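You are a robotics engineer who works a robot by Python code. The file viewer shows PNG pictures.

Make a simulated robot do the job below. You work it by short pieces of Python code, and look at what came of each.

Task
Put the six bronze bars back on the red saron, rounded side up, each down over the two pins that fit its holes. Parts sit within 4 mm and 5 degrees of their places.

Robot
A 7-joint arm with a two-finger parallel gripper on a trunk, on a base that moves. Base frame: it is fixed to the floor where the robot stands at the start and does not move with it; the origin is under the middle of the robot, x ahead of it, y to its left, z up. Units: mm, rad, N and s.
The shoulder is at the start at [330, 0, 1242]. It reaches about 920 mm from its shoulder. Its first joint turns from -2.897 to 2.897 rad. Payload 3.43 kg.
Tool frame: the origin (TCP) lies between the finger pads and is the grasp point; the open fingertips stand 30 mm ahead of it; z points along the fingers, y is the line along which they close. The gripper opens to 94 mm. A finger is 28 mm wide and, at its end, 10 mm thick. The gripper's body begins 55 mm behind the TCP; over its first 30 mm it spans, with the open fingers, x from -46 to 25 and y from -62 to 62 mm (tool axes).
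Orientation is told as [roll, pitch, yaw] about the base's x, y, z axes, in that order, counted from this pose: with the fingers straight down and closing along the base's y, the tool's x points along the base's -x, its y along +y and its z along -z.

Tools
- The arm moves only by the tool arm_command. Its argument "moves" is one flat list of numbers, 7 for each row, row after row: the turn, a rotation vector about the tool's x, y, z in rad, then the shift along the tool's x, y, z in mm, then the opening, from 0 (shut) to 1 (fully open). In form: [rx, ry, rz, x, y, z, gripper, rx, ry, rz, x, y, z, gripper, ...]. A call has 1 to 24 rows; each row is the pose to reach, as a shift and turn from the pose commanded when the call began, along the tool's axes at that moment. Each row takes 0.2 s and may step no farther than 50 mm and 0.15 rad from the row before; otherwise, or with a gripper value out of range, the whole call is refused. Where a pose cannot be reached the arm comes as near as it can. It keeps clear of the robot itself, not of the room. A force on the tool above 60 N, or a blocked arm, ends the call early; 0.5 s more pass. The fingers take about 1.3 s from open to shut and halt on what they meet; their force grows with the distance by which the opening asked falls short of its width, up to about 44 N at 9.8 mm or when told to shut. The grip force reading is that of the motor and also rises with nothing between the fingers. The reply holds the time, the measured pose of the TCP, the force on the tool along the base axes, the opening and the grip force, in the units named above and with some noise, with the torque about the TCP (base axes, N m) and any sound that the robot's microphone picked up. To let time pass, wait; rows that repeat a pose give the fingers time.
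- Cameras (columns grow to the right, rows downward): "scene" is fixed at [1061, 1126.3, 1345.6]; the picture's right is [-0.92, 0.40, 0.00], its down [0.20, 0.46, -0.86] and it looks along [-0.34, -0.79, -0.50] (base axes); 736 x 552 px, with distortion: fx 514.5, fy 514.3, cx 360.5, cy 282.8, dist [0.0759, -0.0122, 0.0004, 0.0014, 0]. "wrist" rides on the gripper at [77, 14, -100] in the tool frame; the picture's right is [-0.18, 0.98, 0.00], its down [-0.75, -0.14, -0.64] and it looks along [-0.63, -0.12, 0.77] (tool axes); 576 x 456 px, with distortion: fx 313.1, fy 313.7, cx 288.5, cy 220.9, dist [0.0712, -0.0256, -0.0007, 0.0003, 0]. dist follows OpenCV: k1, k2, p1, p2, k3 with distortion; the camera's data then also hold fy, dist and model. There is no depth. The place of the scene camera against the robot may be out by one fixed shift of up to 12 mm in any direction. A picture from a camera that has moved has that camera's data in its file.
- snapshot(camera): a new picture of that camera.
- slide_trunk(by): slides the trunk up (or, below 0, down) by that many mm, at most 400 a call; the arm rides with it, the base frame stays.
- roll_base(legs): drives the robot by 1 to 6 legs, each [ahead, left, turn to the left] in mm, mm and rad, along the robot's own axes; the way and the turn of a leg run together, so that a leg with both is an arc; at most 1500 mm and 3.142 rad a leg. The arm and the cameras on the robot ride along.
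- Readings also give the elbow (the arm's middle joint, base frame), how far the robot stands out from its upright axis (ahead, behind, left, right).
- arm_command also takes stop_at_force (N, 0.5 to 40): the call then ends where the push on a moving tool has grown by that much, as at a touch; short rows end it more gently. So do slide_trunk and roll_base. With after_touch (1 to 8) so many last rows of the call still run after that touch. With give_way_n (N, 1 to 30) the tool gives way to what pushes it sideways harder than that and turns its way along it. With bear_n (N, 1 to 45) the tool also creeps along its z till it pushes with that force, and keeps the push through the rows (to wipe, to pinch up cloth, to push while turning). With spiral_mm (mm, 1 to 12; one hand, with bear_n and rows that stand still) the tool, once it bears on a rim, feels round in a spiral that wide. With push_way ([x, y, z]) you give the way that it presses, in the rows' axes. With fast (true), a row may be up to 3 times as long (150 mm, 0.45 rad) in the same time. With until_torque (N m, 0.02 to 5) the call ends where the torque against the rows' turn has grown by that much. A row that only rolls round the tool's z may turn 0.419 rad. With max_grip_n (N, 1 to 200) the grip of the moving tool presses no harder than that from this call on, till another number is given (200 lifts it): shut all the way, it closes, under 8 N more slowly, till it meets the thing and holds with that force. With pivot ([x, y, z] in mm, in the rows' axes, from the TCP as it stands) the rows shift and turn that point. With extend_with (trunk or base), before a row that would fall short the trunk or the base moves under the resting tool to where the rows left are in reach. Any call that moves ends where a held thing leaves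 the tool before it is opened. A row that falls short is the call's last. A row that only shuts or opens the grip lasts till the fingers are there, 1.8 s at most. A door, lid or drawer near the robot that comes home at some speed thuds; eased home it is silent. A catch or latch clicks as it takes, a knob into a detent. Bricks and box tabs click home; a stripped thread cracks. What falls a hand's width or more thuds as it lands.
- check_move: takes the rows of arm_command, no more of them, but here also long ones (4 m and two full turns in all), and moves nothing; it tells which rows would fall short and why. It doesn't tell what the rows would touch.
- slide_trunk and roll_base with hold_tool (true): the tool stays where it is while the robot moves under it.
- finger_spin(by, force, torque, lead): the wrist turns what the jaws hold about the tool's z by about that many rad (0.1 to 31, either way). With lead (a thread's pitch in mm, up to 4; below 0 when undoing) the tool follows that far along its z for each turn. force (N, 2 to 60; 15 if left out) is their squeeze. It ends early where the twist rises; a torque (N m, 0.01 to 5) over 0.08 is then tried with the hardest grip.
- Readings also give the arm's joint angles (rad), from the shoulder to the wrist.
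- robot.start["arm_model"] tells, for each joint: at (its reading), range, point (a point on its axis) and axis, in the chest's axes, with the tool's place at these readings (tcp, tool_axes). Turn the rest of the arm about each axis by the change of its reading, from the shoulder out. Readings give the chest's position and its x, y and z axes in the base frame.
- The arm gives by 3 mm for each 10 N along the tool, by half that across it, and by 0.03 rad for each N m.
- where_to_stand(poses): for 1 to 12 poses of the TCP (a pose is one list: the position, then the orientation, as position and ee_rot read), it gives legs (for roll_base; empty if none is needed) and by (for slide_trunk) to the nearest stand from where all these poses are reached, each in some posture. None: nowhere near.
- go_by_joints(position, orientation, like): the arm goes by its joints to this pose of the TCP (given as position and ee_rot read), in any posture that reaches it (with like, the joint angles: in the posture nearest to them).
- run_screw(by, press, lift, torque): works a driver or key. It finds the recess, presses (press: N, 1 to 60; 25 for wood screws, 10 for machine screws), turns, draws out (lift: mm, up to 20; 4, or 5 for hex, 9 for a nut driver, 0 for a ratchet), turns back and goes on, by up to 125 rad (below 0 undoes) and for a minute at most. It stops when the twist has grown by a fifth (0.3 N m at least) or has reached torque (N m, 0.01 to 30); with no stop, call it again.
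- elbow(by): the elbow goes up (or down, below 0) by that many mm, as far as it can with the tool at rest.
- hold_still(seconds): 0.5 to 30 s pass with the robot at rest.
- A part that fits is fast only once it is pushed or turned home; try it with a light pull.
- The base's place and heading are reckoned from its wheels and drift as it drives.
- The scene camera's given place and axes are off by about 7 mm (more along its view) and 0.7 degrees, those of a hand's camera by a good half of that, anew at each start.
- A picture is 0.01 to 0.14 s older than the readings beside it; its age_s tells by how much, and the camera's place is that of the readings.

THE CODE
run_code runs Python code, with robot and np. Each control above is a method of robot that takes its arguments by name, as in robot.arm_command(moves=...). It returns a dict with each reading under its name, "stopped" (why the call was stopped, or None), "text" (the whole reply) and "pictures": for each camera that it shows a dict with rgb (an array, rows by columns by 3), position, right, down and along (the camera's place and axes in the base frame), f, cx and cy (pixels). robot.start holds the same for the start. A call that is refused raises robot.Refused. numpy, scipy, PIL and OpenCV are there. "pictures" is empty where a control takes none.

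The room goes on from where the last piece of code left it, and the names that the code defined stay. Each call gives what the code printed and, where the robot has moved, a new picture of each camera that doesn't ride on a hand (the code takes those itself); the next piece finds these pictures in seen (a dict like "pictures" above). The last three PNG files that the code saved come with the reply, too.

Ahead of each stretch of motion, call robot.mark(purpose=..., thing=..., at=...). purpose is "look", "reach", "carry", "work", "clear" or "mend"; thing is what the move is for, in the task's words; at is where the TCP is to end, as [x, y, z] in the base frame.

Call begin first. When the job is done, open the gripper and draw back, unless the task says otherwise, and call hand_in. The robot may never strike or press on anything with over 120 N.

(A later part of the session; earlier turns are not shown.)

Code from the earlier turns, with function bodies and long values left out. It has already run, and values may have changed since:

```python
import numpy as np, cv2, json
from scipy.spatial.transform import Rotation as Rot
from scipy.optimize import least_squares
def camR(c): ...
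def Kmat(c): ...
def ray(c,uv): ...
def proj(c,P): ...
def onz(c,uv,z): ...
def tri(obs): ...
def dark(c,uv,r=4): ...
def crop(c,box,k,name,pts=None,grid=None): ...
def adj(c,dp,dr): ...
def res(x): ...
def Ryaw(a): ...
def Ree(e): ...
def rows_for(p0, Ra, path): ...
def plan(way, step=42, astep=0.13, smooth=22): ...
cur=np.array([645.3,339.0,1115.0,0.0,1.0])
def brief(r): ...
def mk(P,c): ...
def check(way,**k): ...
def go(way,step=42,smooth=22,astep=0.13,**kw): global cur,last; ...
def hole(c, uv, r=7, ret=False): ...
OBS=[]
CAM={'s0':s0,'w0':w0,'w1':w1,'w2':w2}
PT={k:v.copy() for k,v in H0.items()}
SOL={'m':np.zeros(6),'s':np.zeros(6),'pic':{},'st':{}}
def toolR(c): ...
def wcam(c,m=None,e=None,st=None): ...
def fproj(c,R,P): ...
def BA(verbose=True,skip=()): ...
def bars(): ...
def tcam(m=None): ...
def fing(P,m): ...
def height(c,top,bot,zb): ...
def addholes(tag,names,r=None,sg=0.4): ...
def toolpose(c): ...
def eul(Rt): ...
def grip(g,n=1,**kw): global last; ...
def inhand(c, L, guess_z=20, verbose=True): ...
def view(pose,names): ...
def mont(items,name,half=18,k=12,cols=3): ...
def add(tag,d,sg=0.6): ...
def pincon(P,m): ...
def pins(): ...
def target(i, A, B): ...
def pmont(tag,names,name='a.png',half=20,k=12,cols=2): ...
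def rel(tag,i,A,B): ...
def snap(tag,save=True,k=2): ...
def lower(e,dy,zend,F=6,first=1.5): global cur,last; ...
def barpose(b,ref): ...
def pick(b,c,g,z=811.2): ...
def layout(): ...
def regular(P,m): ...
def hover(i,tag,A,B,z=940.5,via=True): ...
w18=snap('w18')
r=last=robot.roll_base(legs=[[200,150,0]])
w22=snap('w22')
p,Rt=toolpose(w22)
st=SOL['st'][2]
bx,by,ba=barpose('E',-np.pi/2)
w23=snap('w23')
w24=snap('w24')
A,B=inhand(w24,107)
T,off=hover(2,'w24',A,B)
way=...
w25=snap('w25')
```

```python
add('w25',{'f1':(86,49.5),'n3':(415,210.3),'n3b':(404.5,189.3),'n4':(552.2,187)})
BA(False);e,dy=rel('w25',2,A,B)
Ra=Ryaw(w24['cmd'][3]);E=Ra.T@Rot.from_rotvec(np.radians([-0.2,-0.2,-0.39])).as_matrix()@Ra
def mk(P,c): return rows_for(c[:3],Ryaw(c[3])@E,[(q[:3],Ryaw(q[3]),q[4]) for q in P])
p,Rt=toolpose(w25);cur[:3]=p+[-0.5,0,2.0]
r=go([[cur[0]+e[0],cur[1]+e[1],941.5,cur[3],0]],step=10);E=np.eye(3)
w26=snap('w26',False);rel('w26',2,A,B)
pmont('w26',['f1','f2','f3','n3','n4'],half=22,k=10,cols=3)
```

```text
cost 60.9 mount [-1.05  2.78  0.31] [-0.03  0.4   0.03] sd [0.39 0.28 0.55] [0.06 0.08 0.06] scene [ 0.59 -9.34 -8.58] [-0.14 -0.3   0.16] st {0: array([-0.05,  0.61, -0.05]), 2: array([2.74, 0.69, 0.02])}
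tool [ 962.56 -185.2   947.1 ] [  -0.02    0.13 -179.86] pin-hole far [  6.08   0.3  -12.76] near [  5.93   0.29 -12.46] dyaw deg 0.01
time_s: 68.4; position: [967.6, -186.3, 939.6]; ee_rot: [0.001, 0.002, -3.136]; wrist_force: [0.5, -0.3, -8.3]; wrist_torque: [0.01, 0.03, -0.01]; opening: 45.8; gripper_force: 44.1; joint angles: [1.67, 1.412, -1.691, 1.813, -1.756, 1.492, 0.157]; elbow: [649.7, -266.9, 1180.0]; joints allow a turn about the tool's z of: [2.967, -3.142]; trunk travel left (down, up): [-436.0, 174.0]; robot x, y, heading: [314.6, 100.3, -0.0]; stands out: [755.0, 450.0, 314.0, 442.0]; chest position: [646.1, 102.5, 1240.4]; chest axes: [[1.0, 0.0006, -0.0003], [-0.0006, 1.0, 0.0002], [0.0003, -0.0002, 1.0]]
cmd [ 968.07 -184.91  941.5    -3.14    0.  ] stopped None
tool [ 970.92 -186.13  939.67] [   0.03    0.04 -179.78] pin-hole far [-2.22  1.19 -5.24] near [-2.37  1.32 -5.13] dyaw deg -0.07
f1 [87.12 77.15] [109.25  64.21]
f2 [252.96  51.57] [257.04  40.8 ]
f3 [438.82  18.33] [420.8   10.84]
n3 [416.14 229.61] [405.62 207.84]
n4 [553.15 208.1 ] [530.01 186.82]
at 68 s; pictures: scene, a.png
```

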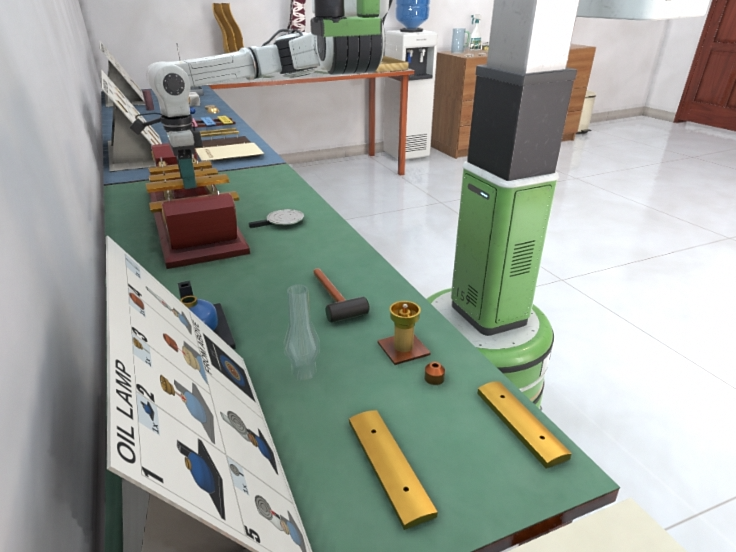

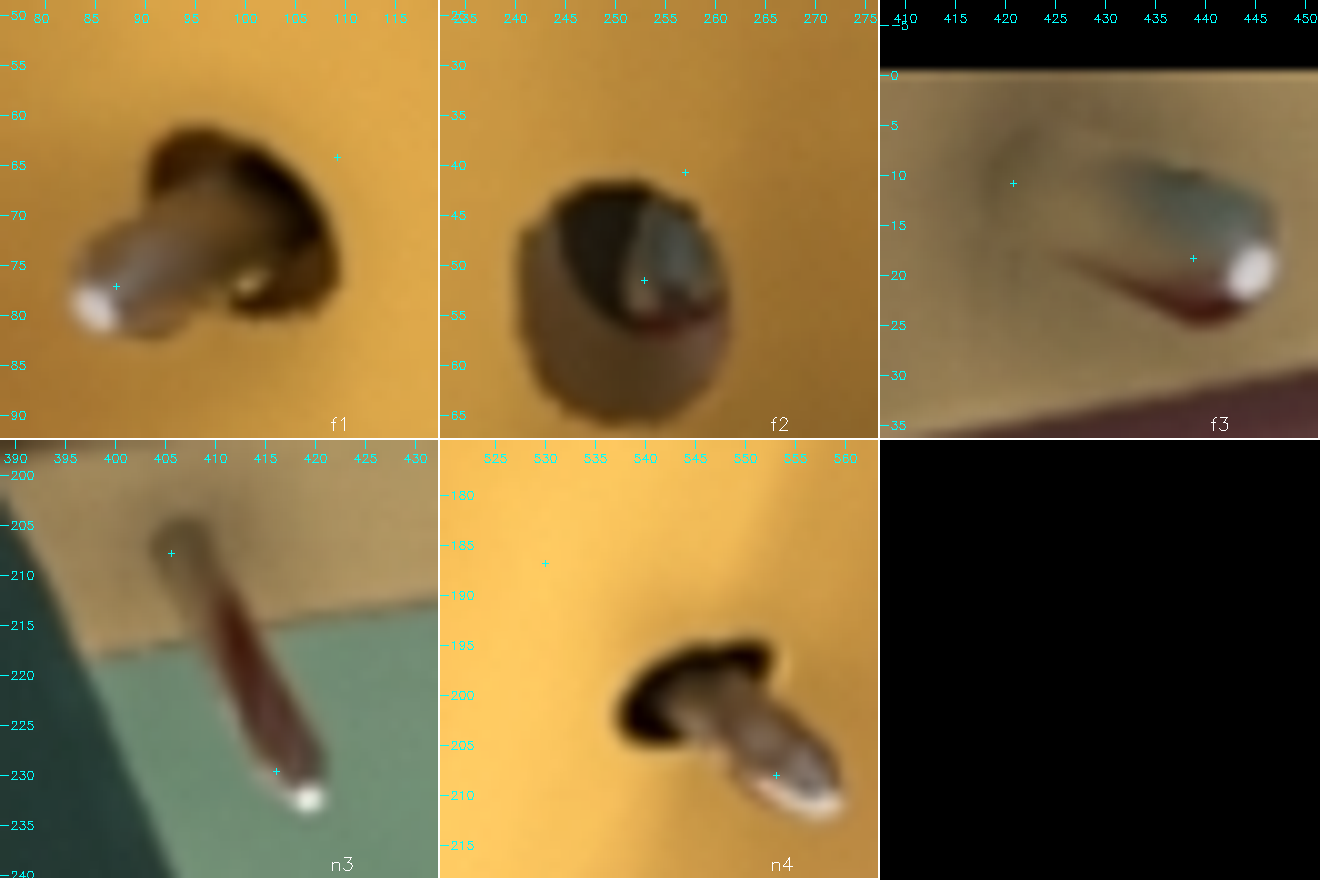

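```python
add('w26',{'f1':(88.7,76.7),'f3':(440.3,17.3),'n3':(418,229.7),'n3b':(406.7,207),'n4':(554.7,208)});add('w26',{'f2':(257,50.3)},1.0)
def local(tag):
    L=[o for o in OBS if o[0]==tag];P=np.array([PT[o[1]] for o in L]);uv=np.array([o[2] for o in L]);sg=np.array([o[3] for o in L])[:,None]
    def f(e):
        c=wcam(CAM[tag],e=e);return np.r_[((fproj(c,c['RR'],P)-uv)/sg).ravel(),e[:3]/[3,3,1.5],e[3:]/0.0015]
    o=least_squares(f,np.zeros(6),x_scale='jac');SOL['pic'][tag]=o.x;print('local',o.x*[1,1,1,57.3,57.3,57.3],round(o.cost,1))
local('w26');e,dy=rel('w26',2,A,B)
if np.abs(e[:2]).max()<2.5:
    r=lower(e*[0.9,0.7,0],dy*0.6,913,first=0.3)
    w27=snap('w27')
```

```text
local [-0.12  0.77  0.13 -0.   -0.02 -0.  ] 4.5
tool [ 970.84 -185.37  939.78] [   0.03    0.05 -179.78] pin-hole far [-2.15  0.43 -5.37] near [-2.3   0.56 -5.22] dyaw deg -0.07
time_s: 71.3; position: [966.7, -184.2, 915.1]; ee_rot: [0.001, -0.001, -3.137]; wrist_force: [0.6, 0.0, -7.5]; wrist_torque: [-0.02, -0.04, 0.0]; opening: 45.8; gripper_force: 43.8; joint angles: [1.667, 1.384, -1.73, 1.794, -1.791, 1.463, 0.15]; elbow: [649.3, -261.6, 1166.3]; joints allow a turn about the tool's z of: [3.142, -3.142]; trunk travel left (down, up): [-436.0, 174.0]; robot x, y, heading: [314.6, 100.3, -0.0]; stands out: [754.0, 450.0, 314.0, 442.0]; chest position: [646.1, 102.5, 1240.3]; chest axes: [[1.0, 0.0007, -0.0003], [-0.0007, 1.0, 0.0002], [0.0003, -0.0002, 1.0]]; stopped in row 11: the force on the tool changed by as much as was asked; the commanded pose now lies on the row's line, as far along as the tool got
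at 71 s; pictures: scene, w27.png
```

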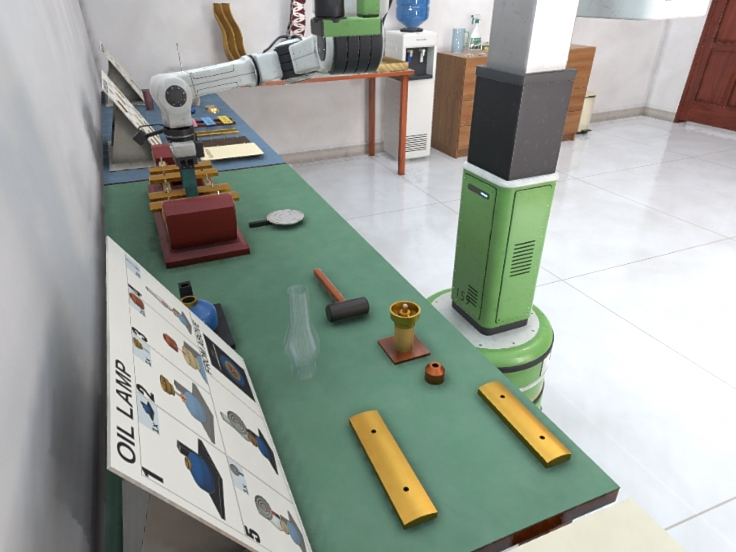

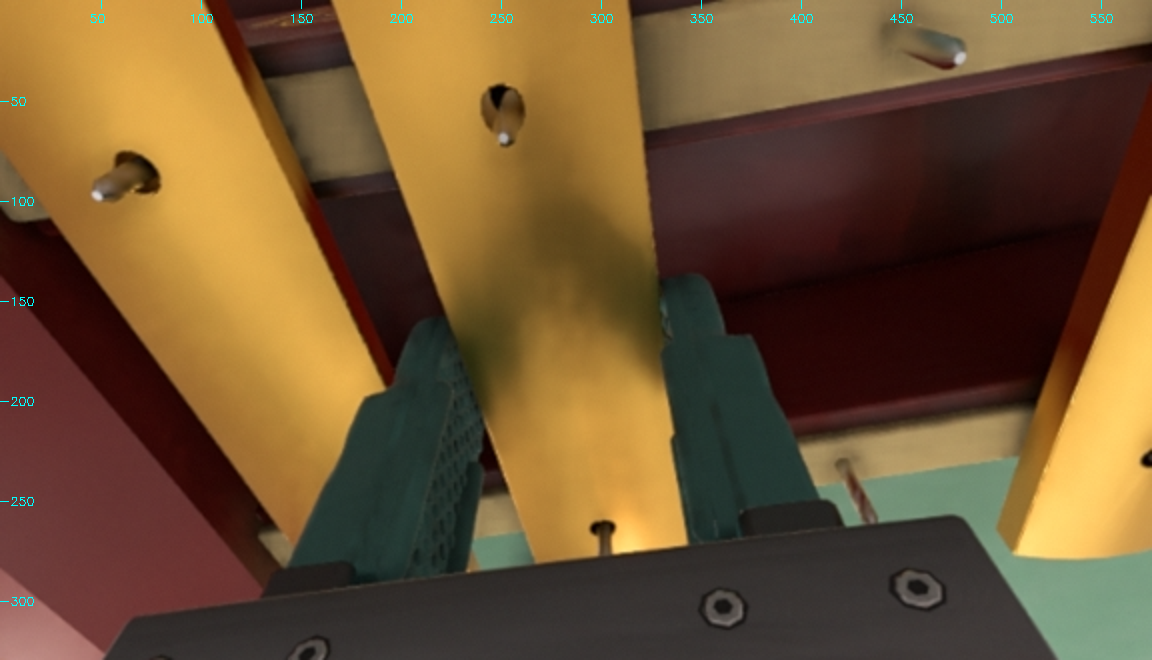

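```python
robot.mark(purpose='clear',thing='second bronze bar',at=[float(cur[0]),float(cur[1]),985])
r=grip(53/94);cur[2]=r['position'][2]+0.5;cur[0]+=2
bx,by,ba=barpose('D',-np.pi/2)
way=[[cur[0],cur[1],990,cur[3],cur[4]],[945,200,1025,-2.4,0.66],[860,540,1020,-1.72,0.68],[bx,by-10,930,ba,0.68],[bx,by,865,ba,0.68]]
check(way,step=49.5,astep=0.145,smooth=16)
robot.mark(purpose='reach',thing='third bronze bar',at=[bx,by,811])
r=go(way,step=49.5,astep=0.145,smooth=16)
w28=snap('w28');addholes('w28',['D1','D2'],r=14);BA(False);bars()
```

```text
time_s: 72.7; position: [966.2, -186.7, 914.1]; ee_rot: [0.001, -0.001, -3.137]; wrist_force: [0.2, 0.9, 1.1]; mean force: [-0.18, -0.26, -1.38]; wrist_torque: [-0.02, -0.01, 0.01]; opening: 53.0; gripper_force: 0.0; joint angles: [1.669, 1.382, -1.733, 1.794, -1.792, 1.461, 0.15]; elbow: [647.4, -264.5, 1165.5]; joints allow a turn about the tool's z of: [3.142, -3.142]; trunk travel left (down, up): [-436.0, 174.0]; robot x, y, heading: [314.6, 100.3, -0.0]; stands out: [753.0, 450.0, 314.0, 442.0]; chest position: [645.9, 102.6, 1240.5]; chest axes: [[1.0, 0.0006, -0.0001], [-0.0006, 1.0, 0.0001], [0.0001, -0.0001, 1.0]]
23 rows
every row is in reach
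time_s: 77.7; position: [835.5, 689.1, 866.2]; ee_rot: [0.002, -0.001, -1.586]; wrist_force: [0.2, 0.6, -0.8]; wrist_torque: [-0.01, 0.0, -0.01]; opening: 64.3; gripper_force: 0.0; joint angles: [-0.74, 1.314, -1.637, 0.88, -1.733, 1.356, 0.091]; elbow: [888.3, 370.2, 1148.0]; joints allow a turn about the tool's z of: [2.967, -2.967]; trunk travel left (down, up): [-436.0, 174.0]; robot x, y, heading: [314.6, 100.3, -0.0]; stands out: [656.0, 450.0, 691.0, 314.0]; chest position: [646.4, 101.4, 1244.6]; chest axes: [[1.0, 0.0007, -0.0002], [-0.0007, 1.0, -0.0002], [0.0002, 0.0002, 1.0]]
cmd [841.85 689.05 865.    -1.59   0.68] stopped None
D1 pred [303.45 202.36] got [303.45 201.02] [ 8.18 10.26]
D2 pred [271.87  32.01] got [271.66  29.79] [14.86 17.75]
cost 65.5 mount [-1.07  2.75  0.25] [-0.03  0.42  0.02] sd [0.38 0.28 0.55] [0.06 0.07 0.06] scene [ 1.08 -8.49 -8.56] [-0.15 -0.28  0.15] st {0: array([-0.17,  0.63, -0.04]), 2: array([2.73, 0.95, 0.03])}
A [754.63 -44.54 791.65] 91.7 3.12
B [736.91 100.57 791.2 ] 96.2 -2.73
C [653.56 299.58 789.62] 111.1 93.38
D [841.95 689.51 789.05] 101.9 88.83
E [757.22 704.51 788.46] 106.8 91.2
F [633.71 696.83 791.95] 86.7 90.33
at 78 s; pictures: scene, w28.png
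```

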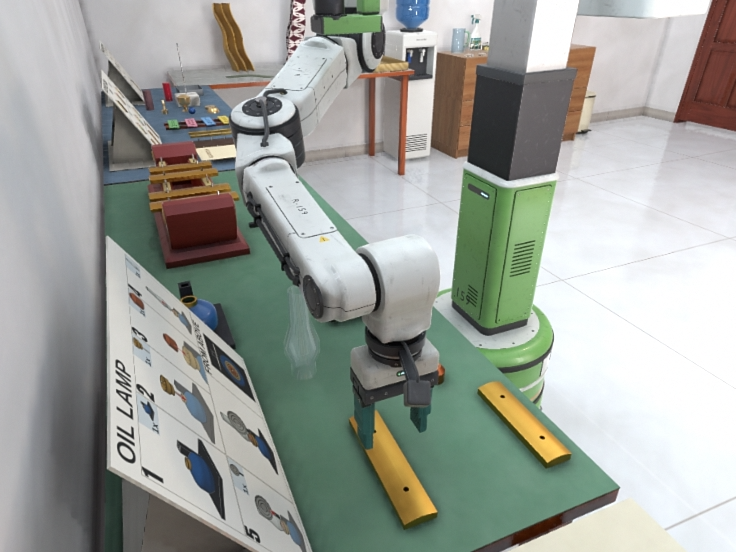

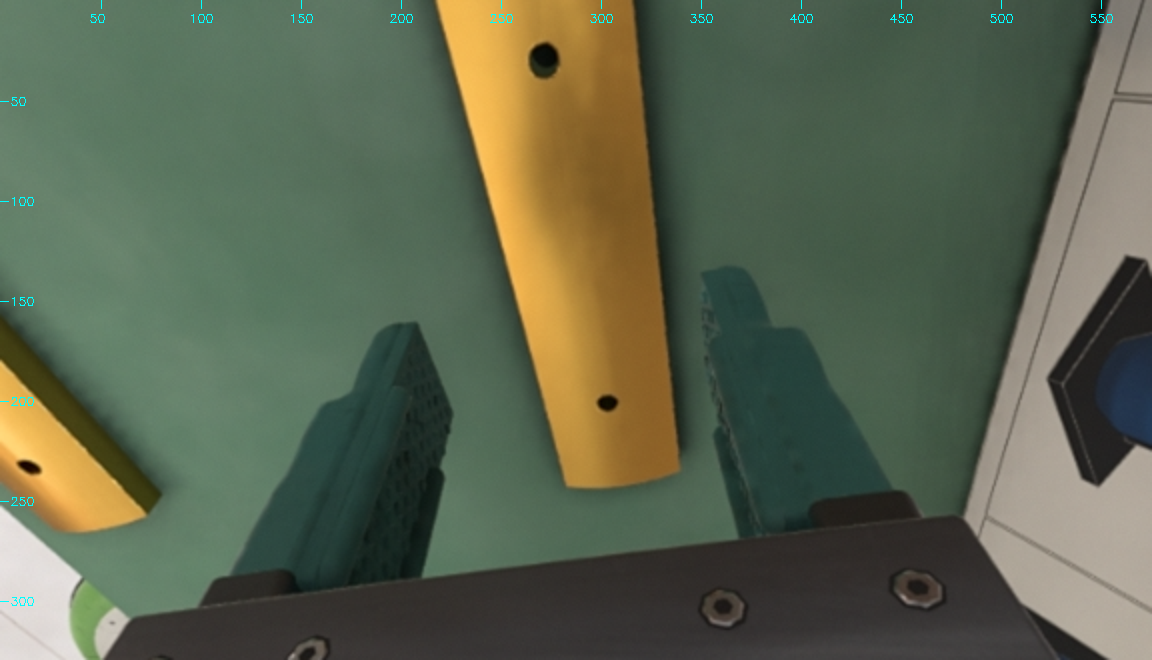

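```python
pick('D',w28,0.64,z=811.2)
w29=snap('w29',False);A,B=inhand(w29,102);p,Rt=toolpose(w29);print(p,eul(Rt)*57.3,cur[3]*57.3)
assert 41<last['opening']<48
T,off=hover(3,'w29',A,B)
E=Ryaw(cur[3]).T@Rt;cur[:3]=p+[0,0,1.5]
way=[[cur[0],cur[1]-2,930,cur[3],0],[850,620,1025,-1.7,0],[950,200,1025,-2.5,0],[T[0],T[1]+30,980,T[3],0],[T[0]-1,T[1],947,T[3],0]]
P=plan([cur]+way,step=49.8,astep=0.145,smooth=16);print(len(P));print(P[:10])
check(way,step=49.8,astep=0.145,smooth=16)
```

```text
tool [837.97 689.56 865.71] [  0.11  -0.13 -90.95] delta [  3.97  -0.05 -54.51] -0.22159833705116946
time_s: 79.1; position: [841.7, 688.1, 812.0]; ee_rot: [0.0, -0.001, -1.586]; wrist_force: [-0.3, -1.1, 0.4]; wrist_torque: [-0.03, -0.03, -0.04]; opening: 60.3; gripper_force: 0.1; joint angles: [-0.782, 1.237, -1.651, 0.749, -1.747, 1.276, 0.017]; elbow: [869.9, 378.4, 1119.6]; joints allow a turn about the tool's z of: [2.967, -2.967]; trunk travel left (down, up): [-436.0, 174.0]; robot x, y, heading: [314.6, 100.3, -0.0]; stands out: [649.0, 450.0, 690.0, 314.0]; chest position: [646.4, 101.4, 1244.6]; chest axes: [[1.0, 0.0006, -0.0001], [-0.0006, 1.0, -0.0002], [0.0001, 0.0002, 1.0]]
time_s: 80.5; position: [840.4, 689.0, 813.6]; ee_rot: [-0.002, 0.0, -1.591]; wrist_force: [-4.7, -0.2, 1.1]; mean force: [-1.22, 0.0, 0.48]; wrist_torque: [0.18, -0.09, 0.1]; opening: 44.5; gripper_force: 43.9; joint angles: [-0.782, 1.239, -1.649, 0.749, -1.745, 1.278, 0.019]; elbow: [869.9, 378.4, 1119.6]; joints allow a turn about the tool's z of: [2.967, -2.967]; trunk travel left (down, up): [-436.0, 174.0]; robot x, y, heading: [314.6, 100.3, -0.0]; stands out: [649.0, 450.0, 690.0, 314.0]; chest position: [646.3, 101.4, 1244.7]; chest axes: [[1.0, 0.0007, -0.0001], [-0.0007, 1.0, -0.0002], [0.0001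, 0.0002, 1.0]]
px [253.36  60.71] [300.01 258.47] tool [50.91 -0.4  23.31] [-51.09  -0.29  23.31]
[843.65 689.18 813.66] [ -0.08  -0.15 -91.17] -91.42506710172678
target 968.9127165687452 -253.02471927035725 -179.84295767256788 cmd-actual [ 2.18 -0.18 -3.17] -0.2598804545674123
25
[[ 843.65  688.84  834.56   -1.6     0.  ]
 [ 843.65  688.16  873.36   -1.6     0.  ]
 [ 843.83  685.48  921.73   -1.6     0.  ]
 [ 845.94  662.97  964.21   -1.63    0.  ]
 [ 848.65  634.79 1003.6    -1.68    0.  ]
 [ 856.16  594.25 1024.73   -1.75    0.  ]
 [ 867.37  547.05 1025.     -1.84    0.  ]
 [ 878.6   499.87 1025.     -1.93    0.  ]
 [ 889.84  452.68 1025.     -2.02    0.  ]
 [ 901.07  405.49 1025.     -2.11    0.  ]]
25 rows
every row is in reach
at 81 s; pictures: scene
```

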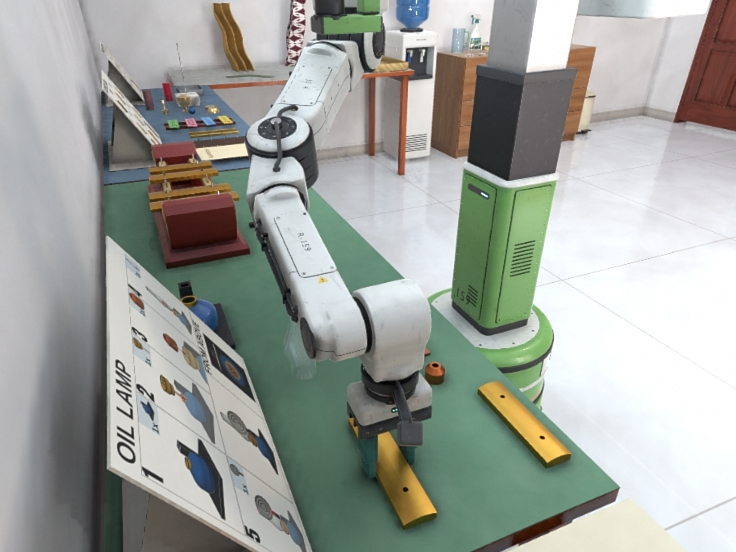

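```python
robot.mark(purpose='carry',thing='third bronze bar',at=[T[0],T[1],918])
r=go([[cur[0]-3,cur[1]-3,862,cur[3],0]],step=30);E=np.eye(3)
w30=snap('w30');A2_,B2_=inhand(w30,102)
```

```text
time_s: 81.7; position: [838.2, 685.2, 859.2]; ee_rot: [0.003, 0.004, -1.599]; wrist_force: [-0.6, 0.0, -7.7]; wrist_torque: [0.02, 0.01, 0.0]; opening: 44.5; gripper_force: 43.6; joint angles: [-0.724, 1.299, -1.623, 0.897, -1.759, 1.358, 0.105]; elbow: [887.1, 364.0, 1138.0]; joints allow a turn about the tool's z of: [2.967, -2.967]; trunk travel left (down, up): [-436.0, 174.0]; robot x, y, heading: [314.6, 100.3, -0.0]; stands out: [659.0, 450.0, 686.0, 314.0]; chest position: [647.4, 101.6, 1240.6]; chest axes: [[1.0, 0.0006, -0.0003], [-0.0006, 1.0, -0.0003], [0.0003, 0.0003, 1.0]]
cmd [840.65 686.18 862.    -1.6    0.  ] stopped None
px [253.4  60.6] [300.07 258.44] tool [50.94 -0.38 23.3 ] [-51.06  -0.25  23.3 ]
at 82 s; pictures: scene, w30.png
```

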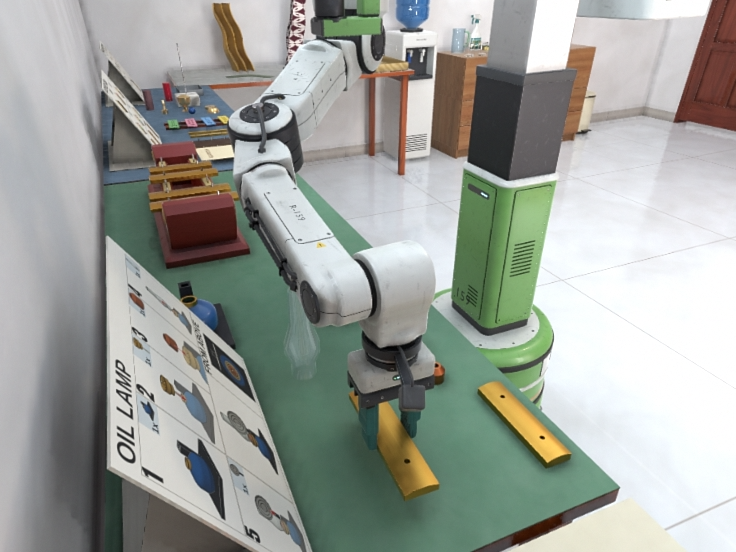

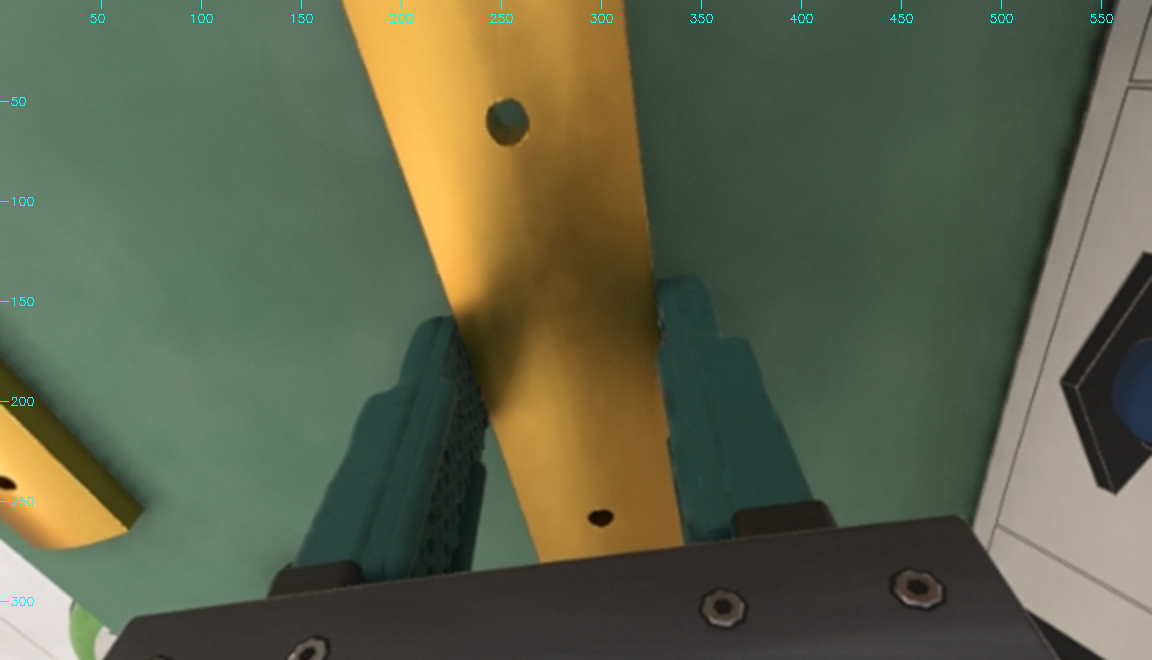

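```python
p,Rt=toolpose(w30);print(p,eul(Rt)*57.3,cur[3]*57.3)
way=[[825,650,980,-1.62,0],[820,530,1020,-1.75,0],[945,200,1020,-2.5,0],[T[0],T[1]+30,982,T[3],0],[T[0]-1,T[1],950,T[3],0]]
check(way,step=49.5,astep=0.145,smooth=18)
r=go(way,step=49.5,astep=0.145,smooth=18)
w31=snap('w31');A2_,B2_=inhand(w31,102);rel('w31',3,A,B)
pmont('w31',['f2','f3','f4','n1','n4','n5'],half=22,k=10,cols=3)
```

```text
[840.96 685.88 858.67] [  0.12  -0.05 -91.64] -91.42506710172678
24 rows
every row is in reach
time_s: 87.4; position: [963.8, -252.8, 943.4]; ee_rot: [-0.003, 0.004, -3.137]; wrist_force: [0.4, 0.3, -9.4]; wrist_torque: [0.0, 0.02, 0.01]; opening: 44.5; gripper_force: 44.2; joint angles: [1.703, 1.452, -1.696, 1.646, -1.696, 1.452, -0.047]; elbow: [633.8, -268.0, 1190.9]; joints allow a turn about the tool's z of: [3.142, -2.967]; trunk travel left (down, up): [-436.0, 174.0]; robot x, y, heading: [314.6, 100.3, -0.0]; stands out: [751.0, 450.0, 314.0, 471.0]; chest position: [646.8, 101.4, 1240.6]; chest axes: [[1.0, 0.0006, -0.0003], [-0.0006, 1.0, 0.0002], [0.0003, -0.0002, 1.0]]
cmd [ 967.91 -253.02  950.     -3.14    0.  ] stopped None
px [253.27  59.48] [299.95 258.57] tool [51.39 -0.26 22.77] [-50.61  -0.26  22.77]
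tool [ 967.18 -252.62  943.27] [  -0.13    0.15 -179.62] pin-hole far [ 1.62 -0.69 -7.05] near [ 1.67 -0.26 -6.72] dyaw deg -0.24
f2 [92.59 69.16] [113.91  57.4 ]
f3 [257.79  44.64] [261.34  34.67]
f4 [440.9   11.78] [423.26   5.36]
n1 [ 92.93 269.77] [107.48 247.7 ]
n4 [417.9  217.04] [407.41 196.36]
n5 [556.45 194.91] [532.85 174.54]
at 87 s; pictures: scene, w31.png, a.png
```

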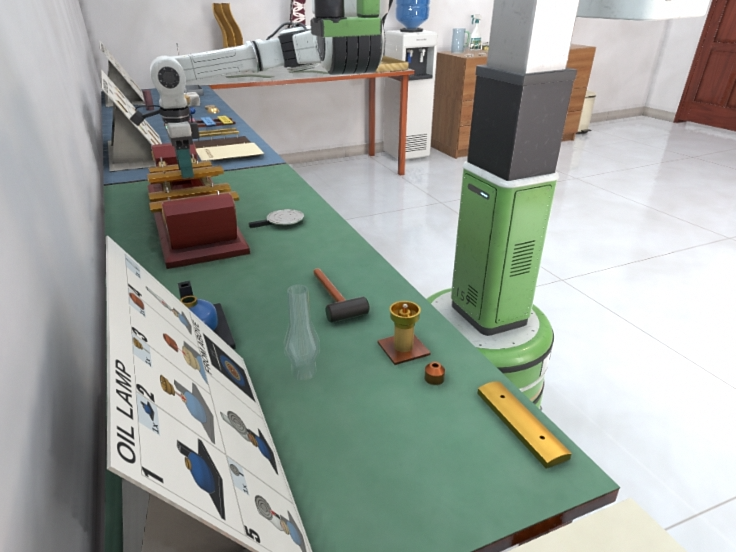

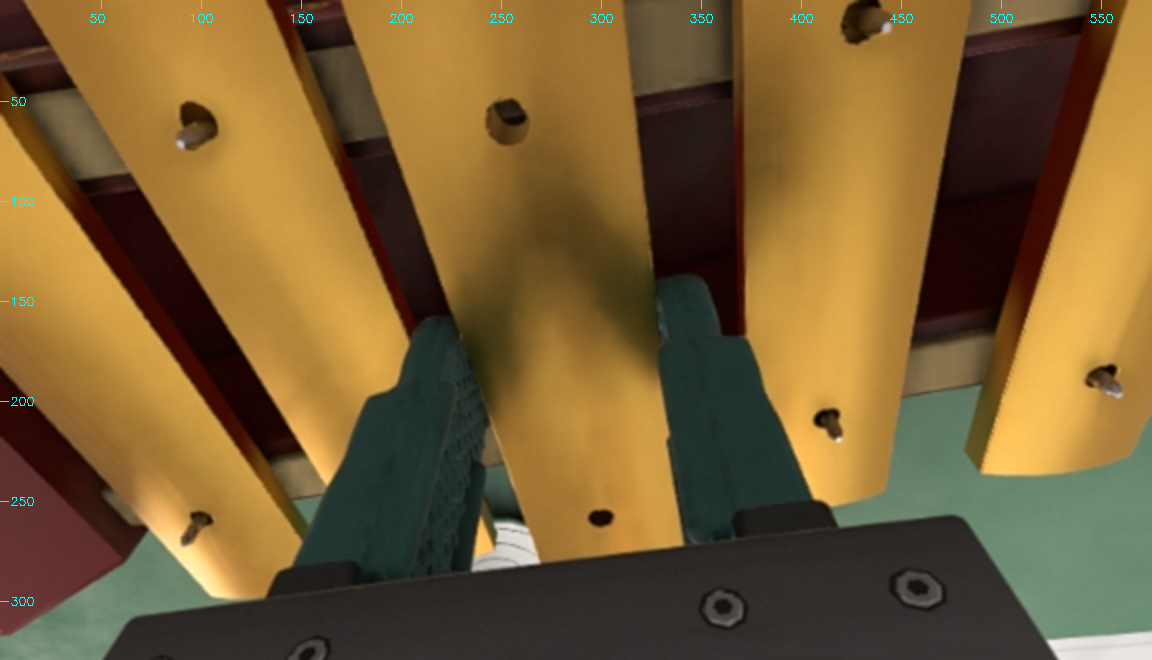

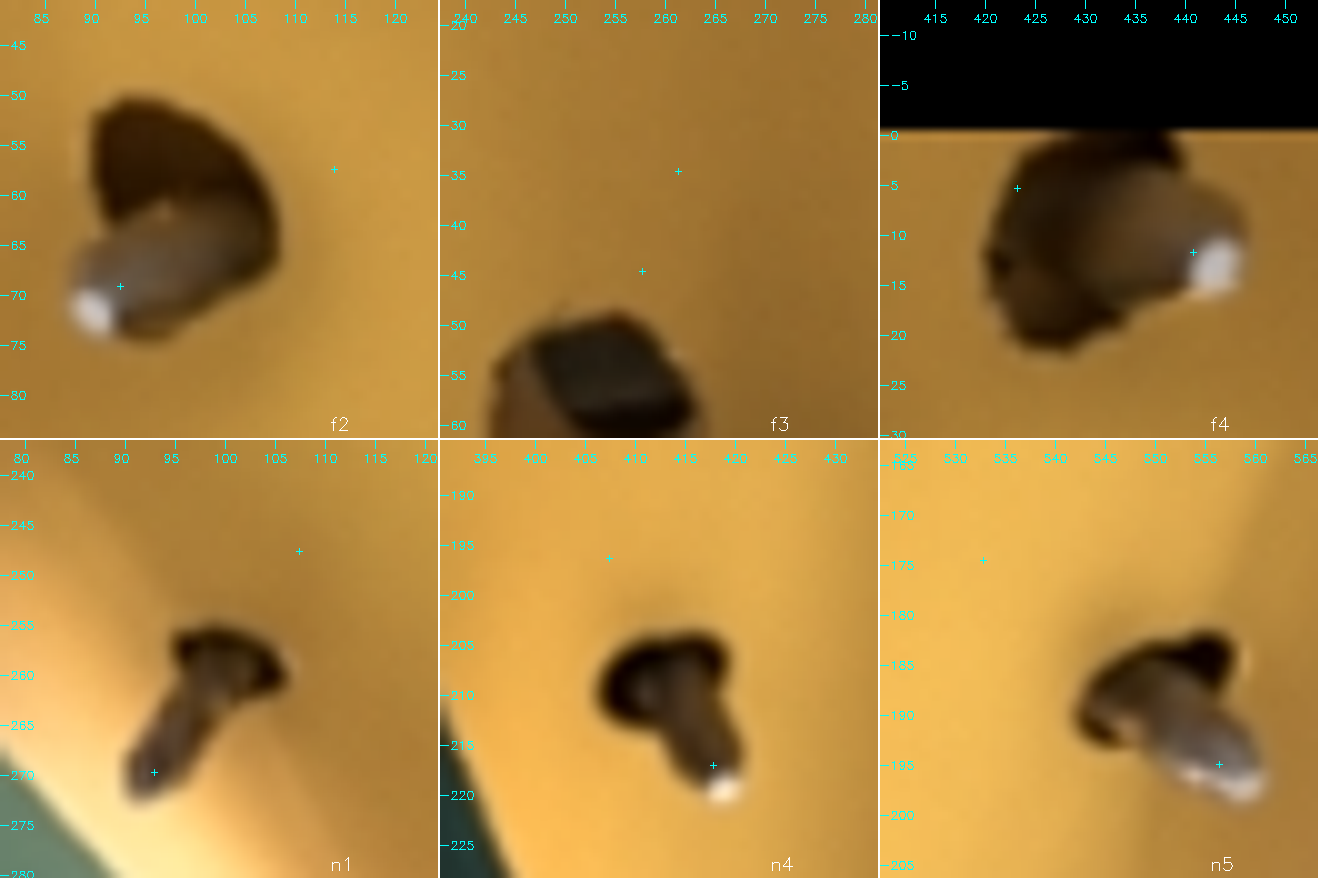

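```python
add('w31',{'f2':(93,69),'f4':(439.8,10.6),'n1':(92.7,269.5),'n4':(417.3,216.8),'n5':(556.5,195)})
local('w31');e,dy=rel('w31',3,A,B)
p,Rt=toolpose(w31);cur[2]=p[2]+2
if np.abs(e[:2]).max()<2.5:
    r=lower(e*[0.85,0.5,0],dy*0.6,915,first=1.0)
    w32=snap('w32')
```

```text
local [-0.23 -0.25  0.27  0.03 -0.04 -0.03] 2.4
tool [ 967.03 -252.79  943.49] [  -0.16    0.19 -179.65] pin-hole far [ 1.75 -0.52 -7.32] near [ 1.8  -0.15 -6.92] dyaw deg -0.21
time_s: 90.2; position: [965.6, -255.9, 917.8]; ee_rot: [-0.001, 0.002, 3.137]; wrist_force: [0.0, -0.8, -7.1]; wrist_torque: [-0.03, 0.06, -0.01]; opening: 44.5; gripper_force: 44.2; joint angles: [1.689, 1.419, -1.728, 1.613, -1.728, 1.419, -0.051]; elbow: [639.3, -267.3, 1179.0]; joints allow a turn about the tool's z of: [3.316, -2.967]; trunk travel left (down, up): [-435.0, 175.0]; robot x, y, heading: [314.6, 100.3, -0.0]; stands out: [753.0, 450.0, 314.0, 471.0]; chest position: [646.8, 101.4, 1240.5]; chest axes: [[1.0, 0.0006, -0.0003], [-0.0006, 1.0, 0.0002], [0.0003, -0.0002, 1.0]]; stopped in row 11: the force on the tool changed by as much as was asked; the commanded pose now lies on the row's line, as far along as the tool got
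at 90 s; pictures: scene, w32.png
```

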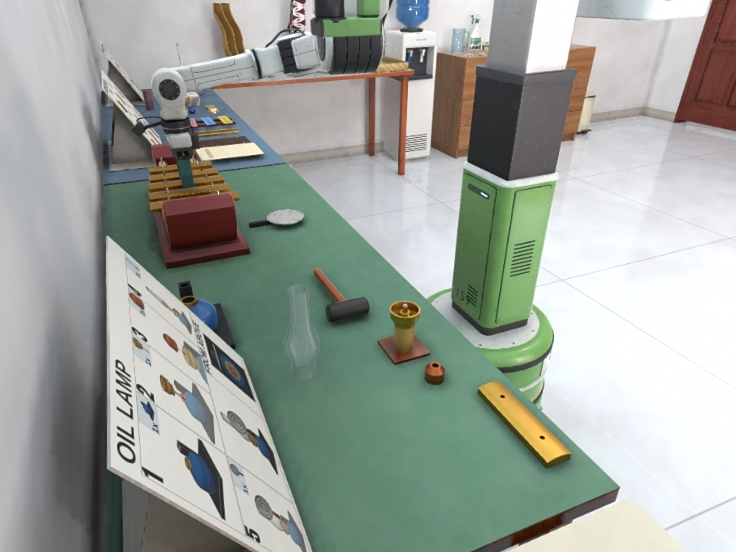

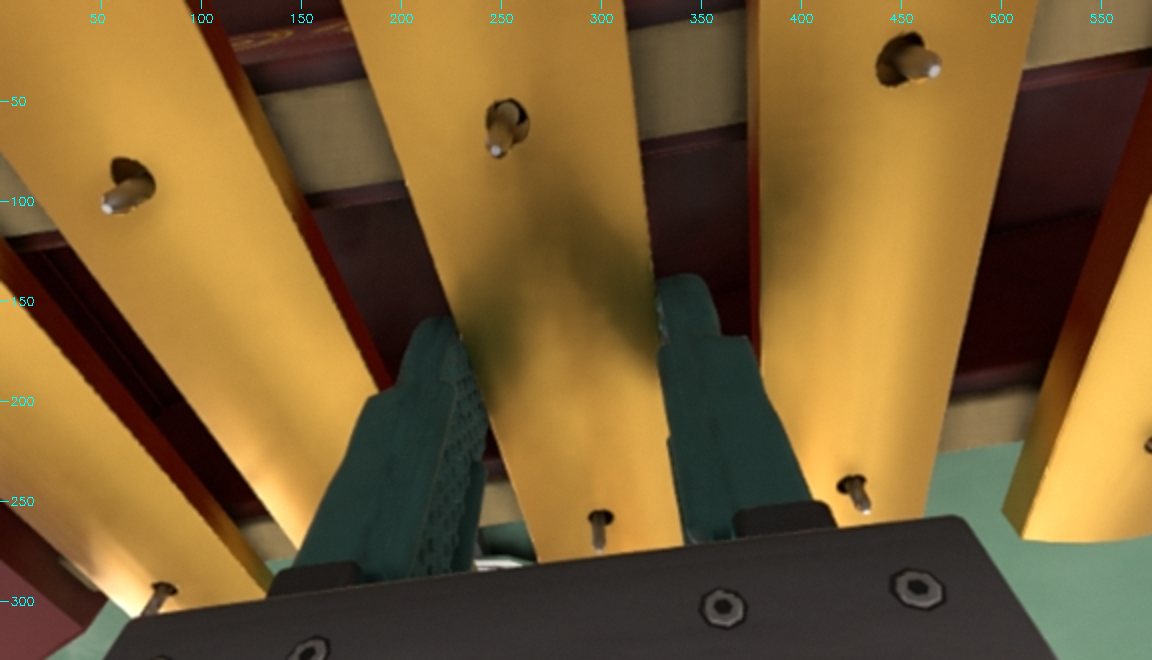

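```python
robot.mark(purpose='clear',thing='third bronze bar',at=[float(cur[0]),float(cur[1]),980])
r=grip(52/94)
p,Rt=toolpose(w32);print(p,eul(Rt)*57.3,cur);cur[:3]=[968.9,-253.5,r['position'][2]+1]
bx,by,ba=barpose('F',-np.pi/2)
way=[[cur[0],cur[1],982,cur[3],cur[4]],[922,190,1015,-2.4,0.62],[745,515,1005,-1.75,0.64],[bx,by,920,ba,0.64]]
check(way,step=49.7,astep=0.145,smooth=14)
print(plan([cur]+way,step=49.7,astep=0.145,smooth=14)[:4])
robot.mark(purpose='reach',thing='shortest bronze bar',at=[bx,by,812])
r=go(way,step=49.7,astep=0.145,smooth=14)
w33=snap('w33');addholes('w33',['F1','F2'],r=11);local('w33')
```

```text
time_s: 91.0; position: [965.2, -255.8, 918.1]; ee_rot: [-0.001, 0.002, 3.137]; wrist_force: [0.8, 0.5, -0.2]; mean force: [0.19, -0.1, -2.89]; wrist_torque: [-0.01, 0.0, -0.02]; opening: 51.2; gripper_force: 0.0; joint angles: [1.691, 1.419, -1.73, 1.613, -1.728, 1.419, -0.051]; elbow: [639.3, -267.3, 1179.0]; joints allow a turn about the tool's z of: [3.316, -2.967]; trunk travel left (down, up): [-435.0, 175.0]; robot x, y, heading: [314.6, 100.3, -0.0]; stands out: [753.0, 450.0, 314.0, 471.0]; chest position: [646.6, 101.5, 1240.7]; chest axes: [[1.0, 0.0006, -0.0001], [-0.0006, 1.0, 0.0001], [0.0001, -0.0001, 1.0]]
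[ 969.47 -254.87  917.81] [ -0.11  -0.   179.86] [ 969.42 -253.19  918.1    -3.14    0.55]
24 rows
every row is in reach
[[ 968.9  -253.5   938.93   -3.14    0.55]
 [ 968.27 -247.51  977.27   -3.13    0.55]
 [ 963.21 -199.71  986.     -3.05    0.56]
 [ 958.01 -150.54  989.66   -2.97    0.57]]
time_s: 96.3; position: [631.0, 696.4, 924.4]; ee_rot: [0.007, -0.001, -1.564]; wrist_force: [0.7, 0.0, 0.9]; wrist_torque: [-0.03, 0.04, 0.01]; opening: 60.5; gripper_force: 0.0; joint angles: [-0.99, 1.388, -1.607, 1.091, -1.721, 1.457, 0.515]; elbow: [816.7, 427.8, 1171.1]; joints allow a turn about the tool's z of: [2.443, -3.491]; trunk travel left (down, up): [-435.0, 175.0]; robot x, y, heading: [314.6, 100.3, -0.0]; stands out: [571.0, 450.0, 699.0, 314.0]; chest position: [647.5, 101.5, 1241.2]; chest axes: [[1.0, 0.0006, -0.0001], [-0.0006, 1.0, -0.0001], [0.0001, 0.0001, 1.0]]
cmd [633.71 696.83 920.    -1.57   0.64] stopped None
F1 pred [294.43 155.09] got [295.85 155.01] [7.6 8.9]
F2 pred [270.89  30.79] got [272.9   29.78] [11.25 13.43]
local [-1.31 -0.38 -0.72  0.01  0.    0.01] 0.4
at 96 s; pictures: scene, w33.png
```

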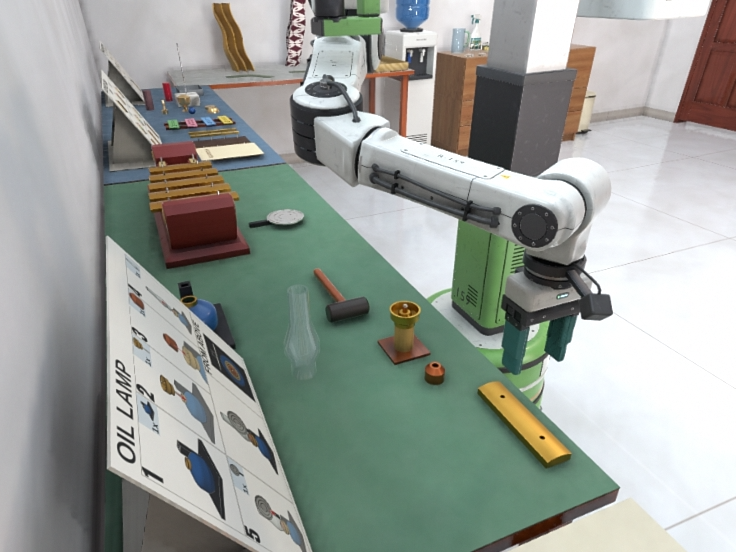

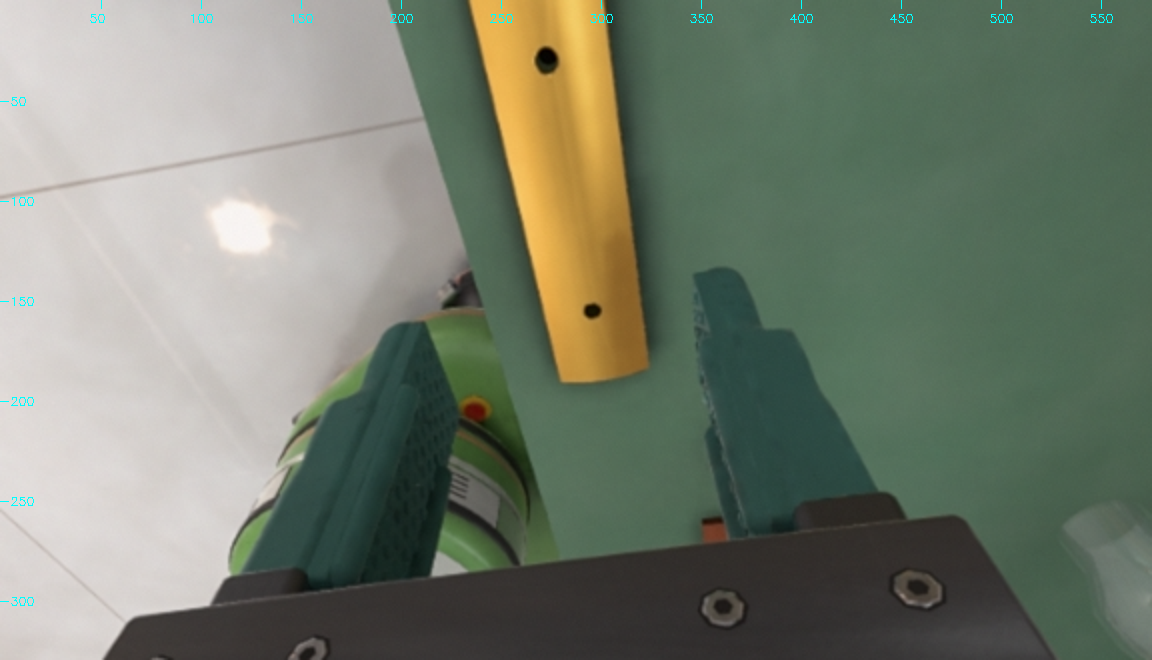

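```python
p,Rt=toolpose(w33);print(p,eul(Rt)*57.3)
E=Rot.from_rotvec(0.7*Rot.from_matrix(Ryaw(cur[3]).T@Rt).as_rotvec()).as_matrix();cur[:3]=p+[0,0,0.3]
r=go([[bx,by,830,ba,0.6],[bx,by,811.6,ba,0.6]],step=24,smooth=4);E=np.eye(3)
if r['stopped'] is None and r['wrist_force'][2]<6: grip(0)
w34=snap('w34');A,B=inhand(w34,87);p,Rt=toolpose(w34);print(p,eul(Rt)*57.3)
T,off=hover(6,'w34',A,B)
print('rail end',onz(wcam(w18),(517,30),884),onz(wcam(w18),(479,180),884))
```

```text
[632.21 697.05 922.95] [  0.38  -0.1  -89.63]
time_s: 98.1; position: [635.4, 696.6, 809.5]; ee_rot: [-0.004, 0.006, -1.565]; wrist_force: [0.9, 0.3, 0.7]; wrist_torque: [0.0, -0.07, 0.02]; opening: 57.7; gripper_force: 0.4; joint angles: [-1.037, 1.23, -1.669, 0.915, -1.789, 1.285, 0.424]; elbow: [789.8, 422.0, 1114.9]; joints allow a turn about the tool's z of: [2.618, -3.316]; trunk travel left (down, up): [-435.0, 175.0]; robot x, y, heading: [314.6, 100.3, -0.0]; stands out: [545.0, 450.0, 698.0, 314.0]; chest position: [647.5, 101.6, 1241.2]; chest axes: [[1.0, 0.0006, -0.0001], [-0.0006, 1.0, -0.0002], [0.0001, 0.0002, 1.0]]
cmd [633.71 696.83 811.6   -1.57   0.6 ] stopped None
time_s: 99.0; position: [634.0, 694.7, 810.4]; ee_rot: [-0.002, 0.006, -1.561]; wrist_force: [-1.3, 0.4, 0.7]; mean force: [-0.58, 0.8, 0.83]; wrist_torque: [-0.03, -0.11, 0.0]; opening: 40.0; gripper_force: 43.6; joint angles: [-1.038, 1.232, -1.67, 0.916, -1.789, 1.285, 0.426]; elbow: [790.4, 421.1, 1112.4]; joints allow a turn about the tool's z of: [2.618, -3.316]; trunk travel left (down, up): [-435.0, 175.0]; robot x, y, heading: [314.6, 100.3, -0.0]; stands out: [545.0, 450.0, 698.0, 314.0]; chest position: [647.4, 101.7, 1241.2]; chest axes: [[1.0, 0.0008, 0.0], [-0.0008, 1.0, -0.0002], [0.0, 0.0002, 1.0]]
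px [258.34  89.52] [298.34 257.47] tool [42.97 -0.18 17.38] [-44.03  -0.21  17.38]
[636.62 696.51 809.5 ] [ -0.04   0.24 -89.53]
target 970.0033622864071 -456.8621132554556 -179.73441332364405 cmd-actual [-2.91  0.32  2.1 ] -0.1470596893362876
rail end [1004.83 -494.33  884.  ] [ 930.38 -494.15  884.  ]
at 99 s; pictures: scene, w34.png
```

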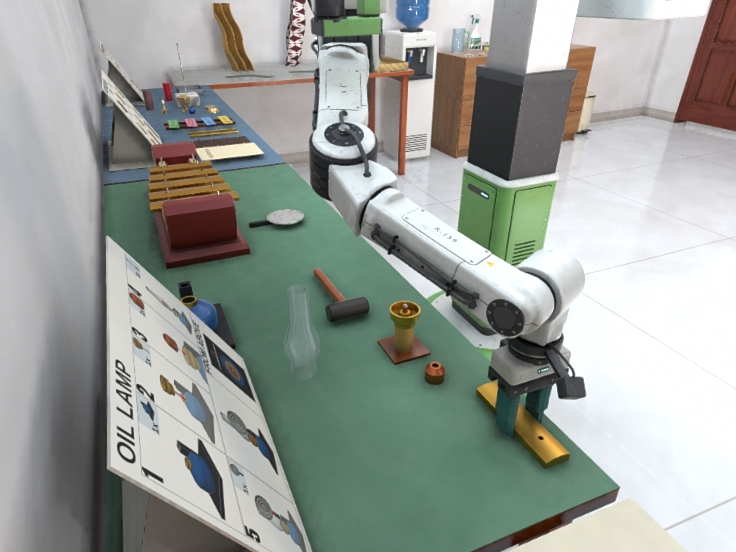

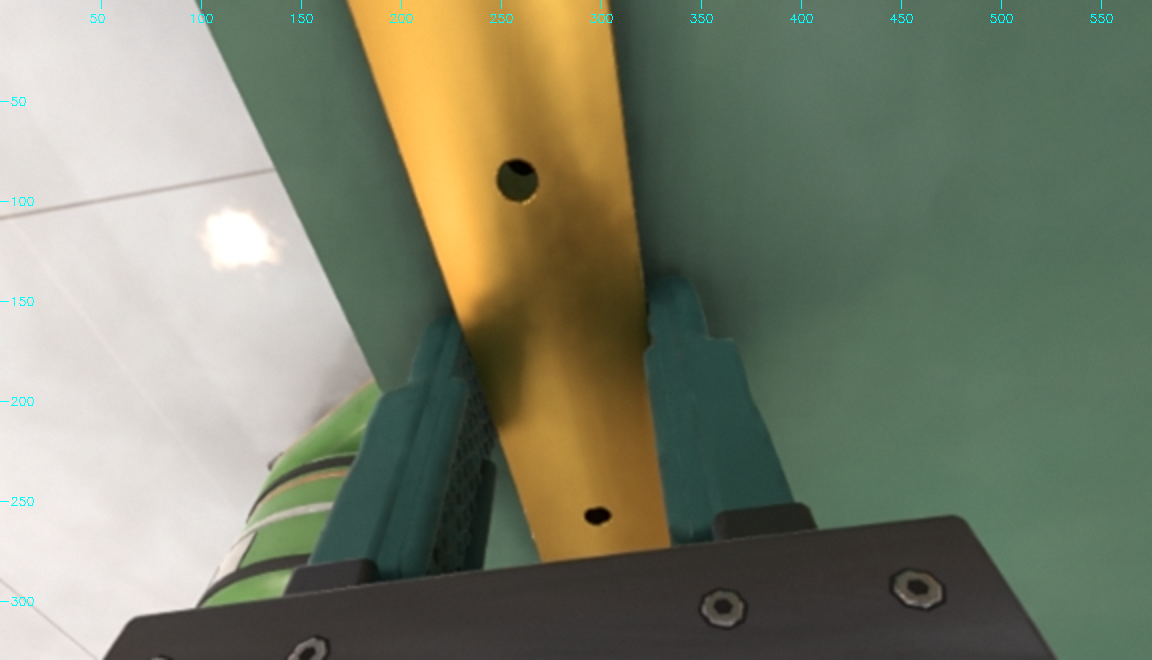

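```python
robot.mark(purpose='carry',thing='shortest bronze bar',at=[T[0],T[1],915])
cur[:3]=p+[0,0,1.5]
way=[[cur[0]+2,cur[1]-6,900,cur[3],0],[745,515,1015,-1.75,0],[922,190,1020,-2.4,0],[956,-195,1002,-2.98,0]]
check(way,step=49.7,astep=0.145,smooth=18)
r=go(way,step=49.7,astep=0.145,smooth=18)
assert r['stopped'] is None
w35=snap('w35',False);p,Rt=toolpose(w35);print(p,eul(Rt)*57.3)
cur[:3]=p+[-0.5,-0.5,2]
E=Rot.from_rotvec(0.5*Rot.from_matrix(Ryaw(cur[3]).T@Rt).as_rotvec()).as_matrix()
way=[[T[0]-1,T[1]+25,980,T[3],0],[T[0]-0.8,T[1],945,T[3],0]]
t=robot.check_move(moves=mk(plan([cur]+way,smooth=14),cur))['text'];print(t)
if 'every row' in t:
    r=go(way,smooth=14);E=np.eye(3)
    w36=snap('w36');A2_,B2_=inhand(w36,87);rel('w36',6,A,B)
    pmont('w36',['f5','f6','n4','n3'],half=22,k=10,cols=2)
```

```text
24 rows
every row is in reach
time_s: 104.3; position: [950.3, -198.9, 997.9]; ee_rot: [-0.005, 0.004, -2.985]; wrist_force: [-1.0, 0.1, -7.7]; wrist_torque: [-0.03, 0.01, -0.02]; opening: 40.0; gripper_force: 43.3; joint angles: [1.724, 1.538, -1.639, 1.855, -1.614, 1.51, -0.023]; elbow: [626.8, -267.9, 1222.2]; joints allow a turn about the tool's z of: [3.142, -2.967]; trunk travel left (down, up): [-435.0, 175.0]; robot x, y, heading: [314.6, 100.3, -0.0]; stands out: [737.0, 450.0, 314.0, 447.0]; chest position: [646.9, 102.2, 1237.4]; chest axes: [[1.0, 0.0006, -0.0002], [-0.0006, 1.0, 0.0001], [0.0002, -0.0001, 1.0]]
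cmd [ 956.   -195.   1002.     -2.98    0.  ] stopped None
[ 953.5  -197.2   997.37] [  -0.31    0.25 -170.99]
every row is in reach
time_s: 106.5; position: [967.1, -456.1, 942.1]; ee_rot: [-0.003, -0.005, -3.133]; wrist_force: [-0.4, 0.4, -7.2]; wrist_torque: [-0.02, 0.01, 0.02]; opening: 40.0; gripper_force: 43.3; joint angles: [1.518, 1.456, -1.644, 0.798, -1.604, 1.442, -0.723]; elbow: [704.9, -262.3, 1191.9]; joints allow a turn about the tool's z of: [3.665, -2.269]; trunk travel left (down, up): [-435.0, 175.0]; robot x, y, heading: [314.6, 100.3, -0.0]; stands out: [755.0, 450.0, 314.0, 657.0]; chest position: [648.2, 100.8, 1236.5]; chest axes: [[1.0, 0.0006, -0.0003], [-0.0006, 1.0, 0.0002], [0.0003, -0.0002, 1.0]]
cmd [ 969.2  -456.86  945.     -3.14    0.  ] stopped None
px [258.07  89.02] [298.19 257.62] tool [43.25 -0.18 17.  ] [-43.75  -0.25  17.  ]
tool [ 970.52 -455.05  941.61] [  -0.03   -0.37 -179.56] pin-hole far [ -0.49  -1.97 -10.92] near [ -0.18  -1.68 -11.45] dyaw deg -0.19
f5 [107.6   95.57] [126.7   80.96]
f6 [267.1   73.05] [269.53  60.08]
n4 [ 89.19 265.58] [104.07 243.16]
n3 [ -7.69 281.7 ] [ 13.78 258.48]
at 106 s; pictures: scene, w36.png, a.png
```

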